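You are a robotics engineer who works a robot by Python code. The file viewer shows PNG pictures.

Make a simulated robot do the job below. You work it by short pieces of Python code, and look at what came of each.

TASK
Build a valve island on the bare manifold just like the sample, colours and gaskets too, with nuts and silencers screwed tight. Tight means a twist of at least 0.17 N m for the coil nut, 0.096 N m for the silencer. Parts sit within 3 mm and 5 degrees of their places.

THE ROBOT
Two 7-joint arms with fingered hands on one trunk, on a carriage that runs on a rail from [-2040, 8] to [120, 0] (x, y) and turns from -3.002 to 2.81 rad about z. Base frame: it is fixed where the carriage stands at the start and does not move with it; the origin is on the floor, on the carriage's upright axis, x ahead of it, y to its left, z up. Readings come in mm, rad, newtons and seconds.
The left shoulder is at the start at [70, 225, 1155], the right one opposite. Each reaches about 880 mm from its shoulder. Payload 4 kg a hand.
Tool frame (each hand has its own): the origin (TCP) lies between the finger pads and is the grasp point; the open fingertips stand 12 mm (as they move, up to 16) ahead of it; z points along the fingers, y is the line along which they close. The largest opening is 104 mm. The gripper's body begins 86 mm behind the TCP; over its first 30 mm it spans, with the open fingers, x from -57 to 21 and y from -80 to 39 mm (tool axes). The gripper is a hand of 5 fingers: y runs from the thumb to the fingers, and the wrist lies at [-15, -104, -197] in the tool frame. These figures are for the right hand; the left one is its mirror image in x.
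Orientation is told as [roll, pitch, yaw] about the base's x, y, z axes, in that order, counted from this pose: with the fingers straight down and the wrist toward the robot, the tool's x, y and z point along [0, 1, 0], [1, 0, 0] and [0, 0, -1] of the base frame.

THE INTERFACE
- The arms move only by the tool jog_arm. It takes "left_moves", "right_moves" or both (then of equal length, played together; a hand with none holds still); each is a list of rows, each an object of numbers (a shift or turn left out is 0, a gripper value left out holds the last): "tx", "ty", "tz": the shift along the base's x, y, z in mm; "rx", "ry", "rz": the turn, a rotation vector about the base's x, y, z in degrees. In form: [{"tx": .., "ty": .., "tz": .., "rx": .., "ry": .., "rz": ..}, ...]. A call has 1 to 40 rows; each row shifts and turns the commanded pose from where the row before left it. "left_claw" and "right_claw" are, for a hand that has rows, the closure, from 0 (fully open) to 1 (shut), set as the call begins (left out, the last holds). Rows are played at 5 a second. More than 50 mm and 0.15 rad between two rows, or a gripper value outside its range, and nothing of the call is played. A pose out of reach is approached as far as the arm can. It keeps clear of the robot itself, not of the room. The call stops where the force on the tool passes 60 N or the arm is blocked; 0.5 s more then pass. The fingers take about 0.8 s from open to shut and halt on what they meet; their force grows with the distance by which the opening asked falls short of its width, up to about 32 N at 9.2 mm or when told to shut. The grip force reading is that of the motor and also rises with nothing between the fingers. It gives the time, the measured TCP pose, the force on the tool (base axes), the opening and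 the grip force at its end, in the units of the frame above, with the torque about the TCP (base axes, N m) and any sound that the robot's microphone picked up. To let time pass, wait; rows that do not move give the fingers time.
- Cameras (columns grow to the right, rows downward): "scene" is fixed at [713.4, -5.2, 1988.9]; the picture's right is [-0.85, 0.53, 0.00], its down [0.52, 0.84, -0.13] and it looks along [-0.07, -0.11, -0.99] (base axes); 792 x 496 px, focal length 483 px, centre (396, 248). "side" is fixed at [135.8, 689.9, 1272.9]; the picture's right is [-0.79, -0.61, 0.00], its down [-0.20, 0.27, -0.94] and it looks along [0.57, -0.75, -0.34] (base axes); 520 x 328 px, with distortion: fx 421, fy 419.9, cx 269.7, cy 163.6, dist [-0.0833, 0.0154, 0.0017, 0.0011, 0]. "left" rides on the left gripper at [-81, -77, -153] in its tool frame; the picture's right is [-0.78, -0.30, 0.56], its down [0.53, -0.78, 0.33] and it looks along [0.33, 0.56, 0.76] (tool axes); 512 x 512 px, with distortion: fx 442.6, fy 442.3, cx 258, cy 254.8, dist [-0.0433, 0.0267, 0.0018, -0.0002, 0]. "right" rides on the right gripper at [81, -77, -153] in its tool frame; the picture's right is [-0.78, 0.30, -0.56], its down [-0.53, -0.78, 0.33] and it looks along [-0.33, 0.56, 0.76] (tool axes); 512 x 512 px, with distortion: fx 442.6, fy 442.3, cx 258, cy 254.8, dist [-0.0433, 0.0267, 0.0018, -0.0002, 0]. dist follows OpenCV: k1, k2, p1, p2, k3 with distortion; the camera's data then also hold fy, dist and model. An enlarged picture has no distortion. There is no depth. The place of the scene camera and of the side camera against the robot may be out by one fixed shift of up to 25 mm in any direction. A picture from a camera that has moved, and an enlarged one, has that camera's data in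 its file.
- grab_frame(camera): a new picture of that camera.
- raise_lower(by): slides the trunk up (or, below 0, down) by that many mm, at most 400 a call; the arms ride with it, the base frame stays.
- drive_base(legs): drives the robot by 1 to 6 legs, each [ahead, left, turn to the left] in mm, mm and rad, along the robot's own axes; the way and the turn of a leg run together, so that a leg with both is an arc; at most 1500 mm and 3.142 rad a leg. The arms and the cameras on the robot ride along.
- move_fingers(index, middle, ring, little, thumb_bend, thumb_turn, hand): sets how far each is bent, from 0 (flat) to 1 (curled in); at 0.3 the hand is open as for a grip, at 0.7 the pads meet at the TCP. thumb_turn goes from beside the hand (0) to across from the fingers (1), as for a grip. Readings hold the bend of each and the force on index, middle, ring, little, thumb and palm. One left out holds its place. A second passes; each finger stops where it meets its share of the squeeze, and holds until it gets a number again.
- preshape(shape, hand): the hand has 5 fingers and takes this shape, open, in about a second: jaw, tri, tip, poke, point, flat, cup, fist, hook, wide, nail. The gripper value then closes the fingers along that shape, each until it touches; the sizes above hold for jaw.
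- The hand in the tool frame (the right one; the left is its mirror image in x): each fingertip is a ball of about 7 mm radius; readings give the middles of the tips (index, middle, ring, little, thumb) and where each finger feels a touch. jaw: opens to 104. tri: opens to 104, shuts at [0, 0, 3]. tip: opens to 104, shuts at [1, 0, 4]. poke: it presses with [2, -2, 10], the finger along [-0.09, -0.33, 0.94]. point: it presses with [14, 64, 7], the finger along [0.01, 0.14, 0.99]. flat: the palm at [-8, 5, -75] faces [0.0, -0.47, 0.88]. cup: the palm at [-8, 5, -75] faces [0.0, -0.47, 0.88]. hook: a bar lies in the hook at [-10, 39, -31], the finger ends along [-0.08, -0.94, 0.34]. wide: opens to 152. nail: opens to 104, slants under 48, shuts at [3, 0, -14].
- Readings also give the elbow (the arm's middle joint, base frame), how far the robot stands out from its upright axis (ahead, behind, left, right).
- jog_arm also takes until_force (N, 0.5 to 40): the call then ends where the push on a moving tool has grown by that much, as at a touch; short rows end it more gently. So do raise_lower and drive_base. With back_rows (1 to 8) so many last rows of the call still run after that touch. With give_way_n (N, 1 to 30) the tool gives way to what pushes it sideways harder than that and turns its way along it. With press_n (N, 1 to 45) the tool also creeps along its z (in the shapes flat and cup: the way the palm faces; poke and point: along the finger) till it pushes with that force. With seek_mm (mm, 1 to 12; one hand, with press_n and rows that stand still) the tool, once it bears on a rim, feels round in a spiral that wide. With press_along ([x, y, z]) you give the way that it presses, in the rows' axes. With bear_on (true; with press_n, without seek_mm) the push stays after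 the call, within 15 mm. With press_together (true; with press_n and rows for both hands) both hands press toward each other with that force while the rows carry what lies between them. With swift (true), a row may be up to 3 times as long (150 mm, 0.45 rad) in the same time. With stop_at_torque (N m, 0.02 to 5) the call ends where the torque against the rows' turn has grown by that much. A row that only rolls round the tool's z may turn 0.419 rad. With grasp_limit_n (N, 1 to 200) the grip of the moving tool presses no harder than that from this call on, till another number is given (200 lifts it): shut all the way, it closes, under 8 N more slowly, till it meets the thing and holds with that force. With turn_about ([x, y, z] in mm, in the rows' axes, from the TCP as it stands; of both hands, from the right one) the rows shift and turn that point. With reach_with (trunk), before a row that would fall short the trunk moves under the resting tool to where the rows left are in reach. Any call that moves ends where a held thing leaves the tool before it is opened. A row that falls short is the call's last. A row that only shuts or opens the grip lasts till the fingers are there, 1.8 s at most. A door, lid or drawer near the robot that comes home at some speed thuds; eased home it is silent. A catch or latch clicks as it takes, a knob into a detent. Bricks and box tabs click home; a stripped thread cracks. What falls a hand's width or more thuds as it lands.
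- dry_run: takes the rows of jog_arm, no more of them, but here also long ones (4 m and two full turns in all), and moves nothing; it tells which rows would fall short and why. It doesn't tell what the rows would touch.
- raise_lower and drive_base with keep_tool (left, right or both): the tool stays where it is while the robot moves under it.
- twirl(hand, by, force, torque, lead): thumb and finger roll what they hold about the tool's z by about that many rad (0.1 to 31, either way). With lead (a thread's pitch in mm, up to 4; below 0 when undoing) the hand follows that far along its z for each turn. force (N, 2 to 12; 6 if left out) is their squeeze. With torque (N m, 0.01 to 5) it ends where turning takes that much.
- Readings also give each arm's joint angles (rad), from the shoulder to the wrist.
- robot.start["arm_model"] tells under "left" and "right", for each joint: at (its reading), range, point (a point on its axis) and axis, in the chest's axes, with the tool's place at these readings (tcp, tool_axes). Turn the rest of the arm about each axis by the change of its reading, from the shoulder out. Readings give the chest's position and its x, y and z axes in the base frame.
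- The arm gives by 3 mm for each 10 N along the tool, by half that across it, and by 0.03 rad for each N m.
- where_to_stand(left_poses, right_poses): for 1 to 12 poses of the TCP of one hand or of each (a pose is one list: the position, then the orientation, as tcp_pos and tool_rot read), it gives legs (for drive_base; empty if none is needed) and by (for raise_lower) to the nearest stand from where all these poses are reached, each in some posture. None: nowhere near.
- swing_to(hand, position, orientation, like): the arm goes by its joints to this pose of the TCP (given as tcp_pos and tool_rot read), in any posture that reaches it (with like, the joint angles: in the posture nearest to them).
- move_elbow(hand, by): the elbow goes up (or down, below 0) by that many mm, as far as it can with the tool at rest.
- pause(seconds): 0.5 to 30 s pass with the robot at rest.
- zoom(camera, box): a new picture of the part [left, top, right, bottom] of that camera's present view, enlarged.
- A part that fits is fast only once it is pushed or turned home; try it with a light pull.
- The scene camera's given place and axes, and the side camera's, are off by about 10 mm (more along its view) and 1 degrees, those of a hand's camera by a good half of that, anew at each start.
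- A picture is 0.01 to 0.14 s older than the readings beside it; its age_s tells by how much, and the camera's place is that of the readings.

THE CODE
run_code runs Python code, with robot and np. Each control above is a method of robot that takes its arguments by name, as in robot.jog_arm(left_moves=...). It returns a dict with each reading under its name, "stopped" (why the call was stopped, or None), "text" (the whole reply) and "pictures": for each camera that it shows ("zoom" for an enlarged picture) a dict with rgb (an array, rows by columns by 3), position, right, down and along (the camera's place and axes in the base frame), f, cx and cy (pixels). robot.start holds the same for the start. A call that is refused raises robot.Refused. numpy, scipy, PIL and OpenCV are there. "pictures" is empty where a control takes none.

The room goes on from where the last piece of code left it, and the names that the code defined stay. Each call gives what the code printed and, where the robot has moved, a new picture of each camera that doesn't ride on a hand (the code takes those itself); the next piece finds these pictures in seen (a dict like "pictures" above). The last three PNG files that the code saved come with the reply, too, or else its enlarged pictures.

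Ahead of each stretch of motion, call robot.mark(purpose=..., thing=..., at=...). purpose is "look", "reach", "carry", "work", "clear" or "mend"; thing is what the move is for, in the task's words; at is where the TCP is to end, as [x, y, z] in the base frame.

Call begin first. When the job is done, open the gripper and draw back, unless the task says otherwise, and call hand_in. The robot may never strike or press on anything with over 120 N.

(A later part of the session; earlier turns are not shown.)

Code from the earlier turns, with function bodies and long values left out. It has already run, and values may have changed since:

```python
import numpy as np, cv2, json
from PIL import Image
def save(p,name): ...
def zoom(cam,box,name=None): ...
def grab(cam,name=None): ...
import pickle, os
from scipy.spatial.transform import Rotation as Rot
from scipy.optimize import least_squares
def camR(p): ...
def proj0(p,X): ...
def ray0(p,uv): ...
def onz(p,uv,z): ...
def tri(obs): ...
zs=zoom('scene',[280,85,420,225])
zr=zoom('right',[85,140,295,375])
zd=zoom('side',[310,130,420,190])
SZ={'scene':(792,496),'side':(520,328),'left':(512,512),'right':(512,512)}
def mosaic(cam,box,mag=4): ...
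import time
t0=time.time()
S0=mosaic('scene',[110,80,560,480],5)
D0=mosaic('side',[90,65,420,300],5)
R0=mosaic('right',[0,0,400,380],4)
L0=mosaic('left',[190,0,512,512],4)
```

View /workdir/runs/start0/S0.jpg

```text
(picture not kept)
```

View /workdir/runs/start0/L0.jpg

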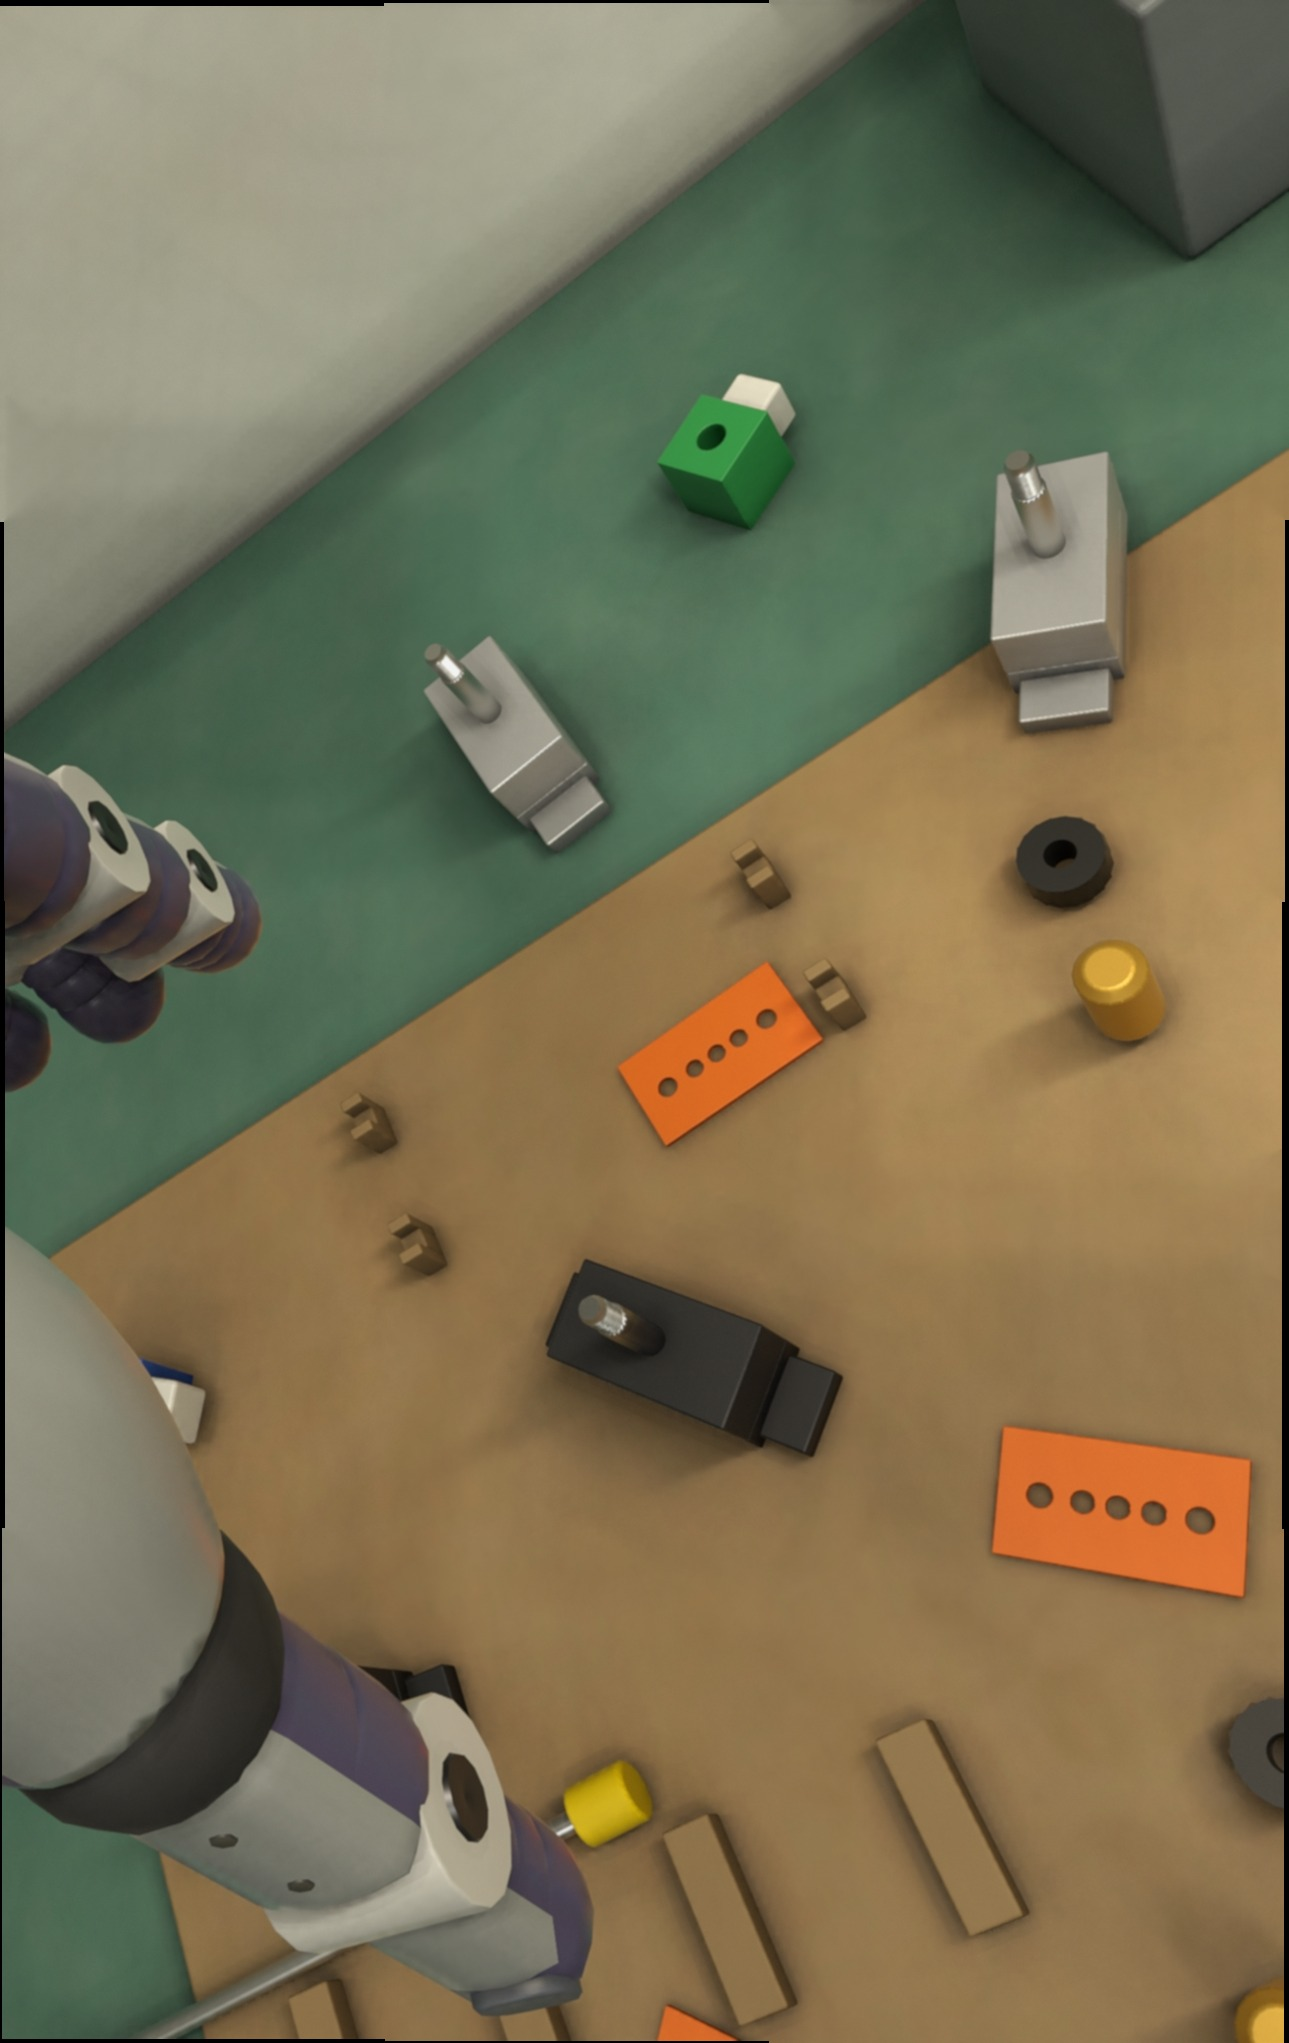

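```python
from scipy import ndimage as ndi
from PIL import ImageDraw
def blob(p,uv,r,mode='auto'):
    """centre of a round patch that differs from its surround; r = rough radius px"""
    im=p['rgb'].astype(float); u,v=uv; R=int(r*1.7+3)
    x0,y0=int(round(u))-R,int(round(v))-R
    if x0<0 or y0<0 or x0+2*R+1>im.shape[1] or y0+2*R+1>im.shape[0]: return None
    c=im[y0:y0+2*R+1,x0:x0+2*R+1]; yy,xx=np.mgrid[0:2*R+1,0:2*R+1]
    d=np.hypot(xx+x0-u,yy+y0-v)
    bg=np.median(c[(d>1.2*r)&(d<1.6*r+1)],0); fg=np.median(c[d<max(1.5,0.35*r)],0)
    w=(fg-bg); s=((c-bg)@w)/(w@w+1e-9)
    s=cv2.resize(s,None,fx=4,fy=4,interpolation=cv2.INTER_CUBIC)
    lab,n=ndi.label(s>0.45); k=lab[int((v-y0+0.5)*4),int((u-x0+0.5)*4)]
    if k==0: return None
    m=ndi.binary_fill_holes(lab==k)
    if m[0].any() or m[-1].any() or m[:,0].any() or m[:,-1].any(): return None
    cy,cx=ndi.center_of_mass(m)
    return np.array([x0+(cx+0.5)/4-0.5,y0+(cy+0.5)/4-0.5])
k=2249/2044
PT={ # name: {view:(u,v,r)}; r=0 -> take as picked
'h1':dict(S=(1093,564,0),D=(1192,486,0),R=(554,703,0)),
'h4':dict(S=(1016,113.5,0),R=(1028,1330,0)),
'p1':dict(S=(1077,472,5),R=(653,832,7)),'p2':dict(S=(1062,381,5),R=(749,960,7)),
'p3':dict(S=(1046,291,5),R=(844,1085,7)),'p4':dict(S=(1031,202,5),R=(937,1208,7)),
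'c1b':dict(S=(1014,610,0),R=(626,609,0),D=(1120,468,0)),'c1f':dict(S=(1183,581,0),R=(405,716,0),D=(1216,515,0)),
'c4b':dict(S=(930,98,0),R=(1133,1288,0),D=(1487,402,0)),'c4f':dict(S=(1094,71,0),R=(977,1460,0),D=(1590,440,0)),
'nutG':dict(S=(818,758,0),R=(741,399,0),D=(936,453,0)),
'nutV':dict(S=(1073,1014,0),R=(221,74,0),D=(790,541,0),L=(1060,853,0)),
'nutE':dict(S=(1405,580,0),D=(1330,605,0)),'nutM':dict(S=(1506,907,0),D=(1050,696,0)),
'silV':dict(S=(1155,980,0),R=(119,68,0),L=(1108,968,0)),
'gA1':dict(S=(1155,1177,7),L=(766,1018,10),D=(655,607,5)),'gA2':dict(S=(1196,1234,7),L=(667,1087,10),D=(608,630,5)),
'gB1':dict(S=(1410,945,7),L=(1200,1520,14),D=(969,681,6)),'gB2':dict(S=(1408,1015,7),L=(1039,1495,13),D=(894,690,6)),
'gD1':dict(S=(1791,1160,0),D=(881,935,0)),'gD2':dict(S=(1800,1231,7),D=(789,957,8)),
'gC2':dict(S=(1714,1165,7),D=(841,883,8)),
'cG':dict(S=(748,1242,11),L=(711,436,14),D=(524,454,0)),'cR':dict(S=(1323,829,11),D=(1047,577,9)),
'cB1':dict(S=(1478,661,11),D=(1286,616,10)),'cB2':dict(S=(1429,1606,11),D=(238,729,12)),
'lab1':dict(R=(961,131,0),D=(795,312,0),S=(567,857,0)),'lab2':dict(R=(896,218,0),D=(796,387,0),S=(599,864,0)),
'lab3':dict(R=(1332,462,0),D=(972,258,0),S=(357,529,0)),'lab4':dict(R=(1255,525,0),D=(972,327,0)),
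'sn4':dict(S=(144,584,0),R=(1547,132,0),D=(885,72,0)),'sn3':dict(S=(200,677,0),R=(1457,37,0),D=(841,80,0)),
'sq1':dict(S=(1407,713,11),D=(1202,635,0)),'sq2':dict(S=(1480,826,11),D=(1124,683,0)),
'stG1':dict(S=(879,1019,0),L=(1019,463,0),D=(739,391,0)),'stG2':dict(S=(922,1393,0),L=(435,654,0),D=(420,445,0)),
'stK1':dict(S=(1362,1214,0),L=(592,1308,0),D=(675,552,0)),'stK2':dict(S=(1626,1415,0),D=(510,694,0)),
}
V={'S':S0,'D':D0,'R':R0,'L':L0}
OBS=[] # (view, name, uv, sigma)
for n,d in PT.items():
    for v,(a,b,r) in d.items():
        uv=np.array([a,b],float)
        if v=='S': uv=(uv+0.5)*k-0.5
        sg=1.0
        if r:
            q=blob(V[v],uv,r)
            if q is not None and np.linalg.norm(q-uv)<3: uv=q;sg=0.4
            else: print('fail',n,v,q,uv)
        OBS.append((v,n,uv,sg))
def toolR(rot):
    return Rot.from_euler('xyz',rot).as_matrix()@np.array([[0,1,0],[1,0,0],[0,0,-1.]]).T
CAL={c:np.zeros(6) for c in SZ}   # correction in the camera's own axes: shift mm, turn rad
def pose(p,cal=None):
    c=(cal or CAL)[p['cam']]; R=camR(p)
    return p['position']+R@c[:3], R@Rot.from_rotvec(c[3:]).as_matrix()
def proj(p,X,cal=None):
    t,R=pose(p,cal); c=(np.atleast_2d(X)-t)@R
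    return np.stack([p['f']*c[:,0]/c[:,2]+p['cx'],p['f']*c[:,1]/c[:,2]+p['cy']],1)
def ray(p,uv):
    t,R=pose(p); uv=np.atleast_2d(uv).astype(float)
    d=np.c_[(uv-[p['cx'],p['cy']])/p['f'],np.ones(len(uv))]@R.T
    return t,d/np.linalg.norm(d,axis=1)[:,None]
def onz(p,uv,z):
    t,d=ray(p,uv); X=t+d*((z-t[2])/d[:,2])[:,None]
    return X[0] if np.ndim(uv)==1 else X
def tri(obs):
    A=np.zeros((3,3));b=np.zeros(3);L=[]
    for p,uv in obs:
        t,d=ray(p,uv);d=d[0];M=np.eye(3)-np.outer(d,d);A+=M;b+=M@t;L.append((t,d))
    X=np.linalg.solve(A,b)
    return X,np.array([np.linalg.norm(np.cross(X-t,d)) for t,d in L])
names=list(PT); P={n:tri([(V[v],uv) for v,m,uv,s in OBS if m==n])[0] for n in names}
cams=list(SZ)
LEVEL=[['h1','h4','p1','p2','p3','p4','c1b','c1f','c4b','c4f'],['gA1','gA2','gB1','gB2','gD1','gD2','gC2'],['cR','cB2'],['nutV','nutM'],['stK1','stK2'],['sn4','sn3']]
def res(x):
    cal={c:x[6*i:6*i+6] for i,c in enumerate(cams)}; sh=x[24:27]; X=dict(zip(names,x[27:].reshape(-1,3)))
    r=[(proj(V[v],X[n],cal)[0]-uv)/s for v,n,uv,s in OBS]
    for c,v in (('scene','S'),('side','D')):
        r.append((cal[c][:3]-sh@camR(V[v]))/[6,6,10]); r.append(cal[c][3:]/0.01)
    r.append(sh/12)
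    for c in ('left','right'): r.append(cal[c][:3]/3.5); r.append(cal[c][3:]/0.006)
    for g in LEVEL:
        z=np.array([X[n][2] for n in g]); r.append((z-z.mean())/0.1)
    return np.concatenate(r)
x0=np.r_[np.zeros(27),np.concatenate([P[n] for n in names])]
sol=least_squares(res,x0,loss='soft_l1',x_scale='jac')
x=sol.x
for i,c in enumerate(cams): CAL[c]=x[6*i:6*i+6]; print(c,CAL[c][:3],np.degrees(CAL[c][3:]))
P=dict(zip(names,x[27:].reshape(-1,3)))
for n in names: print(n,P[n],[(v,np.round(proj(V[v],P[n])[0]-uv,1).tolist()) for v,m,uv,s in OBS if m==n])
```

```text
scene [15.5  -7.89 -8.67] [-0.65 -0.2   1.12]
side [5.25 6.13 0.39] [ 0.07 -0.19 -0.68]
left [-0.95 -0.11 -1.93] [ 0.46  0.34 -0.39]
right [-0.45 -0.29  2.67] [-0.15 -0.01 -0.62]
h1 [ 661.18 -265.93  888.9 ] [('S', [-0.0, -0.2]), ('D', [-0.4, 0.2]), ('R', [-0.1, 0.1])]
h4 [ 565.64 -494.5   888.88] [('S', [0.6, -0.2]), ('R', [0.3, -0.3])]
p1 [ 642.39 -311.72  888.9 ] [('S', [-0.1, 0.1]), ('R', [-0.0, 0.1])]
p2 [ 623.25 -357.45  888.9 ] [('S', [-0.0, 0.1]), ('R', [0.0, 0.1])]
p3 [ 604.1  -403.19  888.89] [('S', [0.1, 0.1]), ('R', [0.1, 0.0])]
p4 [ 584.94 -448.88  888.89] [('S', [0.1, 0.1]), ('R', [0.1, 0.0])]
c1b [ 708.54 -267.78  888.88] [('S', [-0.7, -0.3]), ('R', [-0.4, -0.5]), ('D', [1.2, -0.1])]
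c1f [ 626.86 -233.56  888.88] [('S', [-0.6, -0.9]), ('R', [-0.3, -0.8]), ('D', [0.7, 0.2])]
c4b [ 599.73 -526.96  888.89] [('S', [-0.1, -0.4]), ('R', [-0.4, 0.5]), ('D', [-2.9, -0.5])]
c4f [ 518.57 -492.51  888.89] [('S', [-0.5, -0.7]), ('R', [-0.6, -0.1]), ('D', [-0.1, -0.2])]
nutG [ 835.35 -260.49  872.56] [('S', [-0.1, -0.4]), ('R', [-0.1, -0.3]), ('D', [-0.0, 0.3])]
nutV [793.49 -75.94 880.98] [('S', [-0.2, 0.2]), ('R', [0.1, 0.2]), ('D', [-0.4, -1.4]), ('L', [0.1, 0.5])]
nutE [ 529.06 -172.39  882.39] [('S', [0.2, -0.5]), ('D', [-0.6, 0.1])]
nutM [578.66  -2.23 880.98] [('S', [-0.1, -0.0]), ('D', [-0.0, 0.1])]
silV [747.87 -66.67 903.5 ] [('S', [0.3, -0.4]), ('R', [0.5, 0.1]), ('L', [-0.4, 0.2])]
gA1 [803.11  15.42 869.71] [('S', [0.1, 0.1]), ('L', [0.0, -0.0]), ('D', [0.0, -0.0])]
gA2 [800.76  51.08 869.72] [('S', [0.1, 0.0]), ('L', [0.0, -0.1]), ('D', [-0.0, 0.0])]
gB1 [629.75 -12.36 869.71] [('S', [0.1, 0.1]), ('L', [0.1, -0.0]), ('D', [-0.0, -0.0])]
gB2 [650.22  16.91 869.72] [('S', [0.0, 0.1]), ('L', [0.1, -0.0]), ('D', [0.0, 0.0])]
gD1 [526.63 183.32 869.72] [('S', [-0.0, -0.1]), ('D', [-0.0, 0.0])]
gD2 [542.82 215.19 869.72] [('S', [-0.0, -0.0]), ('D', [-0.0, 0.0])]
gC2 [561.09 164.01 869.71] [('S', [0.0, 0.0]), ('D', [0.0, -0.0])]
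cG [989.01 -67.64 888.84] [('S', [0.1, 0.0]), ('L', [0.0, -0.1]), ('D', [-0.1, 0.3])]
cR [636.61 -85.13 896.91] [('S', [-0.0, 0.1]), ('D', [0.1, -0.0])]
cB1 [ 523.35 -114.34  896.93] [('S', [-0.0, 0.0]), ('D', [0.0, -0.0])]
cB2 [797.97 259.57 896.91] [('S', [0.0, -0.2]), ('D', [-0.2, -0.0])]
lab1 [ 955.23 -269.88  938.75] [('R', [0.2, -0.3]), ('D', [0.5, 0.5]), ('S', [-0.0, 0.1])]
lab2 [ 955.28 -269.98  889.44] [('R', [0.8, 0.2]), ('D', [0.1, 0.0]), ('S', [0.6, 0.7])]
lab3 [ 960.43 -467.87  937.92] [('R', [-0.3, -0.5]), ('D', [0.2, 0.5]), ('S', [-0.2, -0.6])]
lab4 [ 959.79 -467.87  888.71] [('R', [-0.3, 0.5]), ('D', [-0.6, -1.0])]
sn4 [1018.95 -441.   1065.76] [('S', [-0.3, -0.6]), ('R', [-0.5, -0.4]), ('D', [0.2, 0.2])]
sn3 [1018.44 -391.7  1065.77] [('S', [0.0, -0.2]), ('R', [-0.1, 0.0]), ('D', [-0.4, -0.0])]
sq1 [ 565.99 -113.52  876.19] [('S', [0.0, -0.0]), ('D', [-0.2, 0.0])]
sq2 [566.28 -44.12 875.89] [('S', [-0.0, 0.0]), ('D', [0.0, -0.0])]
stG1 [ 868.55 -121.04  938.  ] [('S', [-0.5, -0.1]), ('L', [-0.2, 0.3]), ('D', [0.5, -0.2])]
stG2 [944.64  40.37 931.25] [('S', [-0.3, 0.9]), ('L', [-0.0, 0.1]), ('D', [2.0, 0.0])]
stK1 [722.93  82.07 938.88] [('S', [-0.7, -0.7]), ('L', [-1.0, 0.2]), ('D', [0.6, -0.1])]
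stK2 [668.92 227.41 938.9 ] [('S', [-0.1, -0.5]), ('D', [-0.3, 0.4])]
at 0 s; pictures: none, as the robot has not moved
```

```python
def ortho(p,z,c,size,res=0.25,ang=0.0,grid=10):
    """top-down map on plane z; picture up = direction ang (rad from +x), left = +90 deg"""
    w,h=int(size[0]/res),int(size[1]/res)
    ex=np.array([np.cos(ang),np.sin(ang)]);ey=np.array([-np.sin(ang),np.cos(ang)])
    jj,ii=np.meshgrid(np.arange(w),np.arange(h))
    a=(h/2-ii)*res;b=(w/2-jj)*res
    X=np.c_[(c[0]+a*ex[0]+b*ey[0]).ravel(),(c[1]+a*ex[1]+b*ey[1]).ravel(),np.full(w*h,z)]
    uv=proj(p,X).reshape(h,w,2).astype(np.float32)
    return cv2.remap(np.array(p['rgb']),uv[...,0],uv[...,1],cv2.INTER_CUBIC)
im=ortho(S0,868,(770,-130),(1150,680),res=0.7)
I=Image.fromarray(im);d=ImageDraw.Draw(I)
for xx in range(450,1101,50):
    yy=im.shape[0]/2-(xx-770)/0.7; d.line([(0,yy),(12,yy)],fill='red'); d.text((14,yy-5),str(xx),fill='yellow')
for y in range(-700,451,50):
    xx=im.shape[1]/2-(y+130)/0.7; d.line([(xx,0),(xx,12)],fill='red'); d.text((xx-10,14),str(y),fill='yellow')
I.save('a.png')
AM=robot.start['arm_model']
def fk(arm,q):
    m=AM[arm];R=np.eye(3);t=np.zeros(3);pts=[];ax=[]
    for i in range(7):
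        p=np.array(m['point'][i]);a=np.array(m['axis'][i]);a=a/np.linalg.norm(a)
        pts.append(R@p+t);ax.append(R@a)
        Ri=Rot.from_rotvec(a*(q[i]-m['at'][i])).as_matrix()
        t=t+R@(p-Ri@p);R=R@Ri
    return R@np.array(m['tcp'])+t,R@np.array(m['tool_axes']).T,np.array(pts),np.array(ax)
def ik(arm,pos,Rt,q0,it=60,pull=0.0):
    rg=np.array(AM[arm]['range']);q=np.array(q0,float)
    for _ in range(it):
        p,R,pts,ax=fk(arm,q)
        e=np.r_[(pos-p)/300,Rot.from_matrix(Rt@R.T).as_rotvec()]
        if np.linalg.norm(e)<1e-4 and not pull: break
        J=np.r_[np.cross(ax,p-pts).T/300,ax.T]
        mid=rg.mean(1);hw=(rg[:,1]-rg[:,0])/2;s=(q-mid)/hw
        Wi=np.diag(1/(1+20*np.abs(s)**12))
        Jp=Wi@J.T@np.linalg.inv(J@Wi@J.T+1e-4*np.eye(6))
        n=np.linalg.norm(e); dq=Jp@(e*min(1,0.4/max(n,1e-9)))
        if pull: dq+=(np.eye(7)-Jp@J)@(-pull*s**7/hw)
        q=np.clip(q+dq,rg[:,0],rg[:,1])
    p,R,pts,ax=fk(arm,q)
    return q,np.linalg.norm(pos-p),np.linalg.norm(Rot.from_matrix(Rt@R.T).as_rotvec()),pts
def Rz(a): return Rot.from_euler('z',a).as_matrix()
def tochest(pos,Rt,st):
    bx,hd,cz=st; Rc=Rz(hd)
    return Rc.T@(np.array(pos,float)-[bx,0,cz]),Rc.T@Rt
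def yawrange(arm,pos,st):
    q0=np.array(AM[arm]['at']);out=[]
    Rd=lambda y: toolR([0,0,np.radians(y)])
    y0=30 if arm=='right' else -30
    ok={}
    for seq in (range(y0,271,15),range(y0,-271,-15)):
        q=q0.copy()
        for y in seq:
            q,ep,er,_=ik(arm,*tochest(pos,Rd(y),st),q,it=25,pull=0.3)
            ok[y]=ep<2 and er<0.01
    return [y for y in sorted(ok) if ok[y]]
print(np.round(fk('right',AM['right']['at'])[2]))
for st in [(120,0,1155),(120,0,1255),(120,0.4,1155),(120,0.4,1255)]:
    print(st)
    for n,pos in dict(man=(613,-380,900),rodstart=(460,-680,905),green=(989,-68,875),gv2=(945,40,880),b2=(798,260,885),gD=(535,200,870),knob1=(760,-150,875),b1=(523,-114,885)).items():
        r=yawrange('right',pos,st); print('  ',n,(r[0],r[-1],len(r)) if r else None)
```

```text
[[  70. -155.    0.]
 [  70. -225.    0.]
 [ 108. -320.   -5.]
 [ 206. -537.    0.]
 [ 245. -486.   83.]
 [ 302. -349.  242.]
 [ 336. -349.  198.]]
(120, 0, 1155)
   man (-270, 270, 23)
   rodstart (-270, 270, 18)
   green None
   gv2 None
   b2 None
   gD (-270, 75, 13)
   knob1 (-270, 270, 20)
   b1 (-270, 60, 23)
(120, 0, 1255)
   man (-270, 90, 13)
   rodstart (-165, 270, 11)
   green None
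   gv2 None
   b2 None
   gD (-270, 120, 16)
   knob1 (-270, 270, 17)
   b1 (-270, 75, 24)
(120, 0.4, 1155)
   man (-270, 270, 20)
   rodstart (-270, 270, 18)
   green (-45, 15, 5)
   gv2 (-45, 30, 6)
   b2 (-30, 45, 6)
   gD (-270, 90, 25)
   knob1 (-270, 30, 21)
   b1 (-270, -60, 15)
(120, 0.4, 1255)
   man (-270, 270, 22)
   rodstart (-270, 270, 29)
   green (-15, 15, 3)
   gv2 (-30, 30, 5)
   b2 (-15, 45, 5)
   gD (-270, 105, 26)
   knob1 (-270, 270, 28)
   b1 (-270, 135, 24)
at 0 s; pictures: a.png
```

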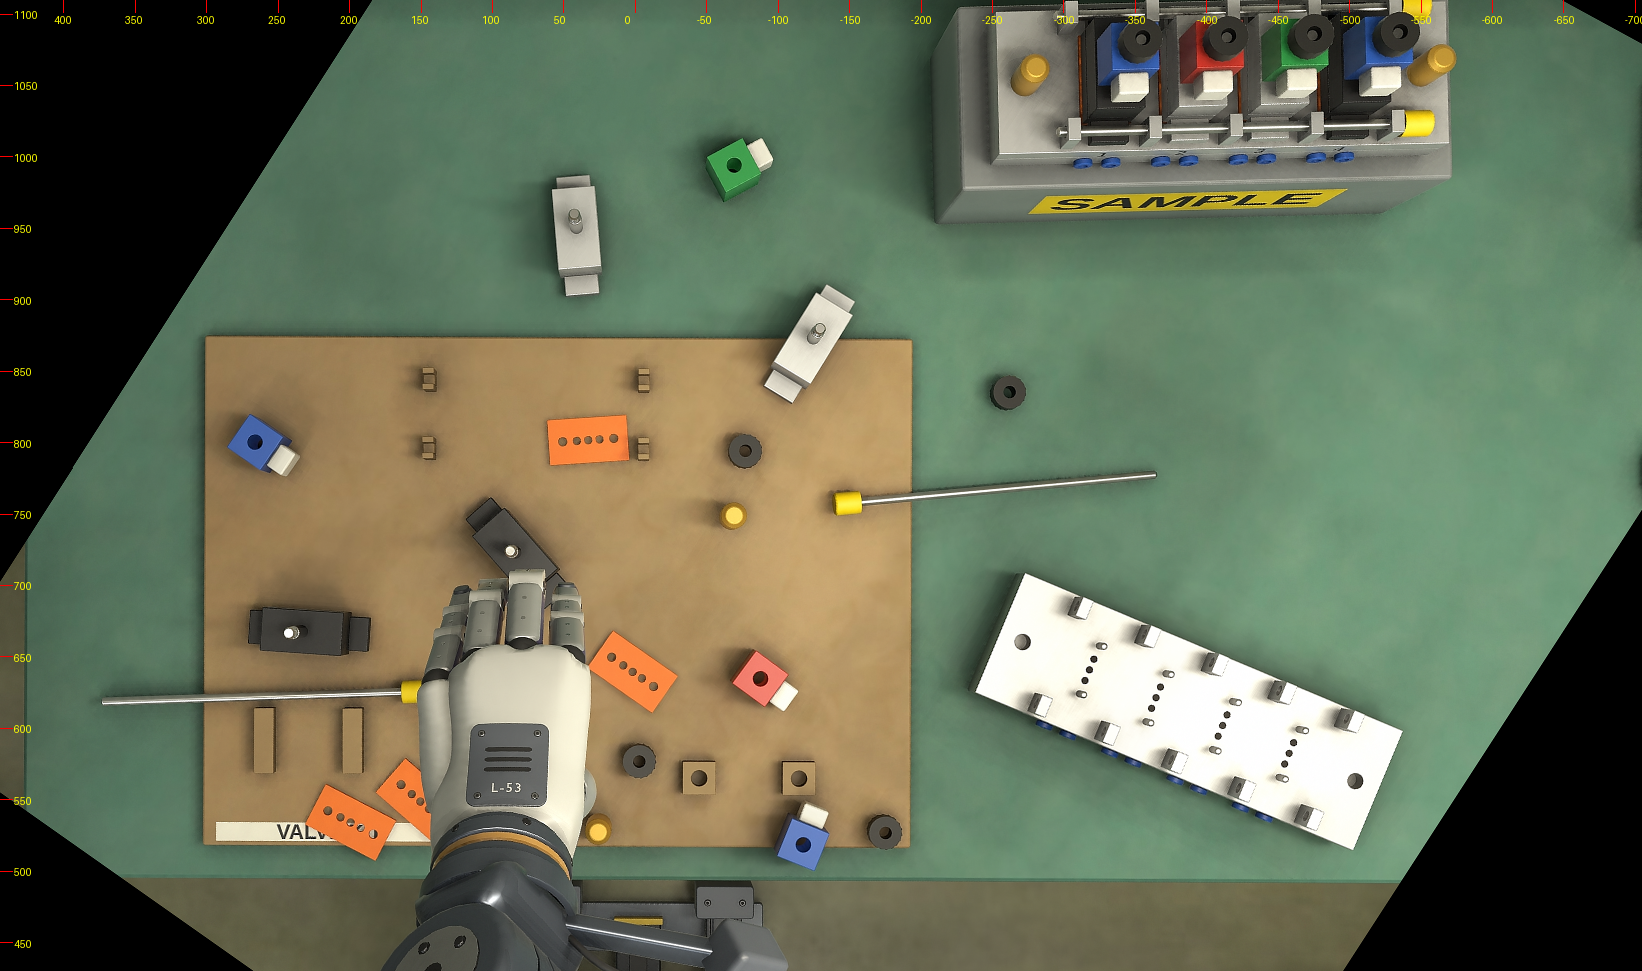

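```python
def rodr(a,t):
    K=np.array([[0,-a[2],a[1]],[a[2],0,-a[0]],[-a[1],a[0],0]]);return np.eye(3)+np.sin(t)*K+(1-np.cos(t))*K@K
def sp1(a,p,q):
    p=p-a*(a@p);q=q-a*(a@q);return np.arctan2(a@np.cross(p,q),p@q)
def dec3(a1,a2,a3,R):
    p=a3;q=R@a3;c=a1@a2
    al=(c*(a2@p)-a1@q)/(c*c-1);be=(c*(a1@q)-a2@p)/(c*c-1);n=np.cross(a1,a2)
    g2=(1-al*al-be*be-2*al*be*c)/(n@n)
    if g2<0: return []
    out=[]
    for s in(1,-1):
        z=al*a1+be*a2+s*np.sqrt(g2)*n;t2=sp1(a2,p,z);t1=sp1(a1,z,q)
        R3=(rodr(a1,t1)@rodr(a2,t2)).T@R;w=np.cross(a3,a2)
        out.append(np.array([t1,t2,sp1(a3,w,R3@w)]))
    return out
KIN={}
for arm in('left','right'):
    m=AM[arm];A=np.array(m['axis']);A/=np.linalg.norm(A,axis=1)[:,None];Pp=np.array(m['point'])
    R0_=np.array(m['tool_axes']).T;U,_,Vt=np.linalg.svd(R0_);R0_=U@Vt
    q4=np.linspace(*m['range'][3],200);Ws=np.array([Pp[3]+rodr(A[3],t-m['at'][3])@(Pp[5]-Pp[3]) for t in q4])
    KIN[arm]=dict(A=A,P=Pp,R0=R0_,w=R0_.T@(Pp[5]-m['tcp']),q4=q4,d=np.linalg.norm(Ws-Pp[1],axis=1),at=np.array(m['at']),rg=np.array(m['range']))
    print(arm,KIN[arm]['w'],KIN[arm]['d'].max(),KIN[arm]['d'][-1])
def ikall(arm,pos,Rt,n=36):
    K=KIN[arm];A=K['A'];Pp=K['P'];S=Pp[1];W=pos+Rt@K['w'];D=np.linalg.norm(W-S)
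    i0=K['d'].argmax()
    if D>K['d'][i0] or D<K['d'][-1]: return []
    q4=np.interp(D,K['d'][i0:][::-1],K['q4'][i0:][::-1]);R4=rodr(A[3],q4-K['at'][3])
    w0=Pp[3]+R4@(Pp[5]-Pp[3])-S;w0/=np.linalg.norm(w0);w1=(W-S)/D
    ax=np.cross(w0,w1);Ra=rodr(ax/np.linalg.norm(ax),np.arccos(np.clip(w0@w1,-1,1)))
    out=[];mid=K['rg'].mean(1)
    for ps in np.linspace(0,2*np.pi,n,endpoint=False):
        Rs=rodr(w1,ps)@Ra;E=S+Rs@(Pp[3]-S)
        for a in dec3(A[0],A[1],A[2],Rs):
            for b in dec3(A[4],A[5],A[6],(Rs@R4).T@Rt@K['R0'].T):
                q=K['at']+np.r_[a,q4-K['at'][3],b];q=(q-mid+np.pi)%(2*np.pi)-np.pi+mid
                mg=np.minimum(q-K['rg'][:,0],K['rg'][:,1]-q).min()
                if mg>0: out.append((mg,q,E))
    return out
def best(arm,pos,yaw,st,br=1,Rt=None):
    Rt=toolR([0,0,np.radians(yaw)]) if Rt is None else Rt
    s=[o for o in ikall(arm,*tochest(pos,Rt,st),n=24) if o[2][2]+st[2]>1000 and (br==0 or o[1][5]*br>0)]
    return max(s,key=lambda o:o[0]) if s else None
POS=[('gA',(802,33,870),4),('gB',(640,2,870),-35),('gC',(550,150,870),-39),('gD',(535,200,870),-27),
('g1',(642,-312,890),67),('g4',(585,-449,890),67),('g1n',(642,-312,890),-113),('g4n',(585,-449,890),-113),
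('K1',(723,82,888),42),('K2',(669,227,888),88),('K2x',(669,227,888),-2),('G1',(868,-121,888),-32),('G2',(945,40,880),3),
('v1',(642,-312,910),-23),('v4',(585,-449,910),-23),
('r1a',(758,-150,876),-175),('r1b',(758,-150,876),5),('r2',(626,152,876),-2),
('rs',(445,-680,905),-23),('re',(535,-475,905),-23),('rsb',(445,-680,905),157),('reb',(535,-475,905),157),
('green',(989,-68,877),28),('red',(637,-85,885),-35),('red58',(637,-85,885),55),('b2',(798,260,885),-35),('b2_55',(798,260,885),55),('b1',(523,-114,885),73),('b1m',(523,-114,885),-107),
('c3n',(604,-403,990),-113),('c1n',(642,-312,940),-113),('n4',(585,-449,965),0)]
STS=[(120,0,1155),(120,0.3,1155),(120,0.5,1155),(120,0.7,1155),(120,0.5,1230),(120,0.7,1230),(120,0.5,1300)]
print(STS)
for n,pos,yaw in POS:
    row=[]
    for st in STS:
        b=best('right',pos,yaw,st,1);c=best('right',pos,yaw,st,-1)
        row.append(('%.2f'%b[0] if b else ' -- ')+'/'+('%.2f'%c[0] if c else ' -- '))
    print('%6s'%n,'  '.join(row))
```

```text
left [  14.98 -104.44 -197.28] 661.1782784283369 242.79320189121913
right [ -14.98 -104.4  -197.3 ] 661.3087363596875 242.75519452184506
[(120, 0, 1155), (120, 0.3, 1155), (120, 0.5, 1155), (120, 0.7, 1155), (120, 0.5, 1230), (120, 0.7, 1230), (120, 0.5, 1300)]
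    gA 0.55/0.55  0.60/0.82  0.55/0.76  0.50/0.60  0.47/0.84  0.40/0.69  0.39/0.91
    gB 0.43/0.43  0.33/0.33  0.27/0.27  0.19/0.19  0.31/0.31  0.23/0.23  0.43/0.36
    gC 0.10/0.10  0.29/0.26  0.38/0.13  0.31/0.00  0.39/0.14  0.34/0.01  0.35/0.18
    gD 0.03/0.03  0.27/0.27  0.40/0.28  0.34/0.16  0.41/0.24  0.36/0.16  0.38/0.26
    g1 0.74/0.83  0.66/0.66  0.53/0.53  0.53/0.25  0.64/0.61  0.56/0.39  0.76/0.62
    g4 0.76/0.76  0.62/0.60  0.55/0.33  0.47/0.26  0.55/0.39  0.60/0.30  0.71/0.38
   g1n 0.20/0.16  0.25/0.09  0.44/0.18  0.42/0.42  0.42/0.24  0.50/0.43  0.28/0.28
   g4n 0.23/0.23  0.49/0.31  0.46/0.46  0.45/0.45  0.54/0.52  0.47/0.52  0.66/0.47
    K1 0.53/0.65  0.72/0.76  0.58/0.58  0.43/0.43  0.51/0.65  0.45/0.50  0.36/0.77
    K2 0.25/0.25  0.32/0.73  0.20/0.92   -- /0.73  0.20/0.99  0.14/0.80  0.46/0.96
   K2x 0.08/0.08  0.46/0.46  0.50/0.50  0.44/0.44  0.52/0.52  0.46/0.46  0.51/0.57
    G1 0.60/0.62  0.61/0.61  0.54/0.54  0.51/0.51  0.57/0.72  0.52/0.73  0.49/0.80
    G2  -- / --   0.70/0.70  0.75/0.93  0.71/0.89  0.70/0.94  0.64/0.99  0.70/0.77
    v1 0.39/0.39  0.21/0.21  0.13/0.13  0.11/0.11  0.21/0.21  0.19/0.19  0.07/0.32
    v4 0.39/0.39  0.28/0.28  0.28/0.28  0.33/0.33  0.35/0.35  0.40/0.40  0.34/0.46
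   r1a  -- / --   0.23/0.23  0.31/0.31  0.41/0.41  0.31/0.30  0.38/0.38  0.42/0.28
   r1b 0.66/0.85  0.57/0.59  0.46/0.46  0.36/0.36  0.35/0.54  0.32/0.45  0.19/0.67
    r2 0.33/0.33  0.55/0.55  0.49/0.49  0.35/0.35  0.47/0.47  0.41/0.41  0.43/0.49
    rs 0.69/0.69  0.71/0.71  0.58/0.58  0.07/0.07  0.73/0.73  0.59/0.59  0.72/0.72
    re 0.31/0.31  0.24/0.24  0.27/0.27  0.35/0.35  0.34/0.34  0.41/0.41  0.45/0.45
   rsb 0.41/0.34  0.55/0.36  0.54/0.39  0.36/0.36  0.61/0.43  0.43/0.36  0.28/0.28
   reb 0.38/0.38  0.55/0.44  0.66/0.46  0.69/0.49  0.61/0.57  0.65/0.53  0.73/0.50
 green  -- / --   0.27/0.27  0.48/0.79  0.61/1.02  0.51/0.65  0.64/0.91  0.35/0.35
   red 0.44/0.44  0.32/0.32  0.17/0.17  0.03/0.03  0.26/0.26  0.13/0.13  0.38/0.38
 red58 0.23/0.58  0.34/0.34  0.22/0.22  0.14/0.14  0.29/0.31  0.23/0.23  0.39/0.44
    b2  -- / --    -- / --   0.39/0.39  0.42/0.42  0.33/0.33  0.51/0.51   -- / -- 
 b2_55  -- / --   0.09/0.49  0.27/0.85  0.44/1.00  0.29/0.81  0.46/1.09  0.22/0.74
    b1 0.01/0.28  0.07/0.07   -- / --    -- / --   0.08/0.08  0.04/0.04  0.23/0.23
   b1m 0.38/0.13  0.25/0.24  0.20/0.20  0.06/0.06  0.23/0.23  0.16/0.16  0.37/0.37
   c3n 0.18/0.18  0.28/0.28  0.44/0.36  0.40/0.40  0.44/0.42  0.40/0.40  0.49/0.44
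   c1n 0.17/0.17  0.35/0.17  0.37/0.16  0.40/0.37  0.47/0.20  0.44/0.44  0.31/0.26
    n4 0.44/0.46  0.37/0.37  0.39/0.39  0.45/0.45  0.41/0.41  0.47/0.47  0.48/0.48
at 0 s; pictures: none, as the robot has not moved
```

```python
def interp(wps,step=60,astep=12):
    out=[]
    for (p0,y0),(p1,y1) in zip(wps[:-1],wps[1:]):
        n=max(1,int(np.ceil(max(np.linalg.norm(np.subtract(p1,p0))/step,abs(y1-y0)/astep))))
        for t in np.arange(n)/n: out.append((np.add(p0,np.subtract(p1,p0)*t),y0+(y1-y0)*t))
    return out+[(np.array(wps[-1][0],float),wps[-1][1])]
def dp(arm,wps,st,br,show=True):
    prev=None
    for k,(p,y) in enumerate(interp(wps)):
        s=[o for o in ikall(arm,*tochest(p,toolR([0,0,np.radians(y)]),st),n=48) if o[2][2]+st[2]>980]
        if k==0: s=[o for o in s if o[1][5]*br>0 and o[1][1]>0]
        if not s: return 'fail at',p.round(),round(y)
        Q=np.array([o[1] for o in s]);M=np.array([o[0] for o in s])
        if prev is None: val=M;paths=[[q] for q in Q]
        else:
            Dm=np.abs(Q[:,None]-prev[0][None]).max(2);c=np.where(Dm<0.5,prev[1][None]-1e-3*Dm,-1)
            j=c.argmax(1);val=np.minimum(M,c.max(1));paths=[prev[2][jj]+[q] for jj,q in zip(j,Q)]
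            if val.max()<0: return 'break at',p.round(),round(y)
        prev=(Q,val,paths)
    j=val.argmax();return round(val[j],2),paths[j][0],paths[j][-1]
home=((620,-380,960),30)
T={'rod1a':[home,((758,-150,950),-175),((758,-150,876),-175),((700,-250,1000),-120),((445,-680,905),-23),((535,-475,905),-23)],
'rod1a+':[home,((758,-150,950),185),((758,-150,876),185)],
'rod1b':[home,((758,-150,950),5),((758,-150,876),5),((700,-250,1000),50),((445,-680,905),157),((535,-475,905),157)],
'rod1b-':[home,((758,-150,950),5),((758,-150,876),5),((700,-250,1000),-50),((445,-680,905),-203),((535,-475,905),-203)],
'green':[home,((989,-68,900),28),((989,-68,877),28),((604,-403,1000),-113),((604,-403,940),-113)],
'b1':[home,((523,-114,885),73),((642,-312,1000),-113),((642,-312,940),-113)],
'b1m':[home,((523,-114,885),-107),((642,-312,1000),67),((642,-312,940),67)],
'gD':[home,((535,200,870),-27),((585,-449,900),67)]}
for st in [(120,0.5,1230),(120,0.5,1300)]:
  for n,w in T.items():
    for br in (1,-1): print(st,n,br,dp('right',w,st,br))
```

```text
(120, 0.5, 1230) rod1a 1 ('break at', array([ 735., -188.,  952.]), -141)
(120, 0.5, 1230) rod1a -1 (np.float64(0.1), array([ 1.97,  0.49,  1.89,  2.03, -1.3 , -1.5 , -2.59]), array([ 0.94,  0.36,  1.95,  2.17, -0.35, -1.82, -1.52]))
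(120, 0.5, 1230) rod1a+ 1 (np.float64(0.3), array([2.21, 0.57, 1.92, 2.03, 1.72, 1.27, 0.5 ]), array([ 1.62,  0.04,  2.26,  1.03,  0.83,  1.6 , -0.44]))
(120, 0.5, 1230) rod1a+ -1 (np.float64(0.24), array([ 0.83,  2.25, -1.56,  2.03,  2.46, -0.3 , -0.92]), array([ 1.58,  0.86, -2.17,  1.03,  2.2 , -1.65, -2.71]))
(120, 0.5, 1230) rod1b 1 (np.float64(0.28), array([ 0.32,  2.28, -1.39,  2.03,  0.7 ,  0.3 ,  0.99]), array([ 0.96,  1.92, -1.64,  1.54, -1.05,  1.55,  0.34]))
(120, 0.5, 1230) rod1b -1 (np.float64(0.34), array([-0.67,  0.61,  1.21,  2.03,  1.3 , -1.49, -0.47]), array([ 0.96,  1.92, -1.64,  1.54, -1.05,  1.55,  0.34]))
(120, 0.5, 1230) rod1b- 1 ('break at', array([ 535., -475.,  905.]), -203)
(120, 0.5, 1230) rod1b- -1 (np.float64(0.28), array([ 0.32,  2.28, -1.39,  2.03, -2.44, -0.3 , -2.15]), array([ 0.96,  1.92, -1.64,  1.54, -1.05,  1.55,  0.34]))
(120, 0.5, 1230) green 1 (np.float64(0.06), array([1.97, 0.49, 1.89, 2.03, 1.84, 1.5 , 0.55]), array([ 2.3 ,  0.4 ,  2.37,  2.04,  2.35, -0.43,  2.42]))
(120, 0.5, 1230) green -1 (np.float64(0.25), array([-0.67,  0.61,  1.21,  2.03,  1.3 , -1.49, -0.47]), array([ 0.82, -0.07,  1.27,  2.04, -1.37, -1.55,  0.68]))
(120, 0.5, 1230) b1 1 ('fail at', array([ 545., -151.,  907.]), 38)
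(120, 0.5, 1230) b1 -1 ('fail at', array([ 545., -151.,  907.]), 38)
(120, 0.5, 1230) b1m 1 ('fail at', array([ 580., -269.,  929.]), -27)
(120, 0.5, 1230) b1m -1 ('fail at', array([ 580., -269.,  929.]), -27)
(120, 0.5, 1230) gD 1 ('fail at', array([ 586., -148.,  924.]), 7)
(120, 0.5, 1230) gD -1 ('fail at', array([ 586., -148.,  924.]), 7)
(120, 0.5, 1300) rod1a 1 ('break at', array([ 735., -188.,  952.]), -141)
(120, 0.5, 1300) rod1a -1 (np.float64(0.14), array([ 1.66,  0.5 ,  2.05,  1.96, -1.07, -1.6 , -2.59]), array([ 0.38,  0.09,  1.84,  2.06,  0.16, -1.68, -0.98]))
(120, 0.5, 1300) rod1a+ 1 (np.float64(0.35), array([ 0.45,  2.09, -1.53,  1.96,  0.88,  0.21,  0.7 ]), array([ 1.4 ,  0.77, -2.14,  0.87, -0.93,  1.58,  0.35]))
(120, 0.5, 1300) rod1a+ -1 (np.float64(0.28), array([ 1.07,  2.13, -1.84,  1.96,  2.16, -0.24, -0.76]), array([ 1.18,  0.82, -1.63,  0.87,  1.86, -1.73, -2.72]))
(120, 0.5, 1300) rod1b 1 (np.float64(0.19), array([1.77, 0.55, 2.07, 1.96, 2.01, 1.5 , 0.5 ]), array([ 1.31,  0.55,  2.05,  1.44,  1.17,  1.51, -1.04]))
(120, 0.5, 1300) rod1b -1 (np.float64(0.26), array([-0.58,  0.49,  1.1 ,  1.96,  1.18, -1.43, -0.61]), array([ 0.91,  1.79, -1.78,  1.44, -1.  ,  1.38,  0.27]))
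(120, 0.5, 1300) rod1b- 1 ('break at', array([ 641., -349.,  978.]), -85)
(120, 0.5, 1300) rod1b- -1 (np.float64(0.16), array([ 1.66,  0.5 ,  2.05,  1.96, -1.07, -1.6 , -2.59]), array([ 1.31,  0.55,  2.05,  1.44, -1.98, -1.51,  2.1 ]))
(120, 0.5, 1300) green 1 ('break at', array([957., -96., 887.]), 16)
(120, 0.5, 1300) green -1 ('break at', array([957., -96., 887.]), 16)
(120, 0.5, 1300) b1 1 ('break at', array([ 568., -188.,  928.]), 3)
(120, 0.5, 1300) b1 -1 (np.float64(0.02), array([-0.58,  0.49,  1.1 ,  1.96,  1.18, -1.43, -0.61]), array([-0.93,  2.52, -0.28,  1.9 ,  1.94, -0.81,  2.94]))
(120, 0.5, 1300) b1m 1 ('break at', array([ 539., -158.,  898.]), -84)
(120, 0.5, 1300) b1m -1 ('break at', array([ 539., -158.,  898.]), -84)
(120, 0.5, 1300) gD 1 ('break at', array([ 586., -148.,  924.]), 7)
(120, 0.5, 1300) gD -1 (np.float64(0.07), array([-0.58,  0.49,  1.1 ,  1.96,  1.18, -1.43, -0.61]), array([-0.7 ,  0.67,  1.05,  1.49,  1.56, -1.55, -1.48]))
at 0 s; pictures: none, as the robot has not moved
```

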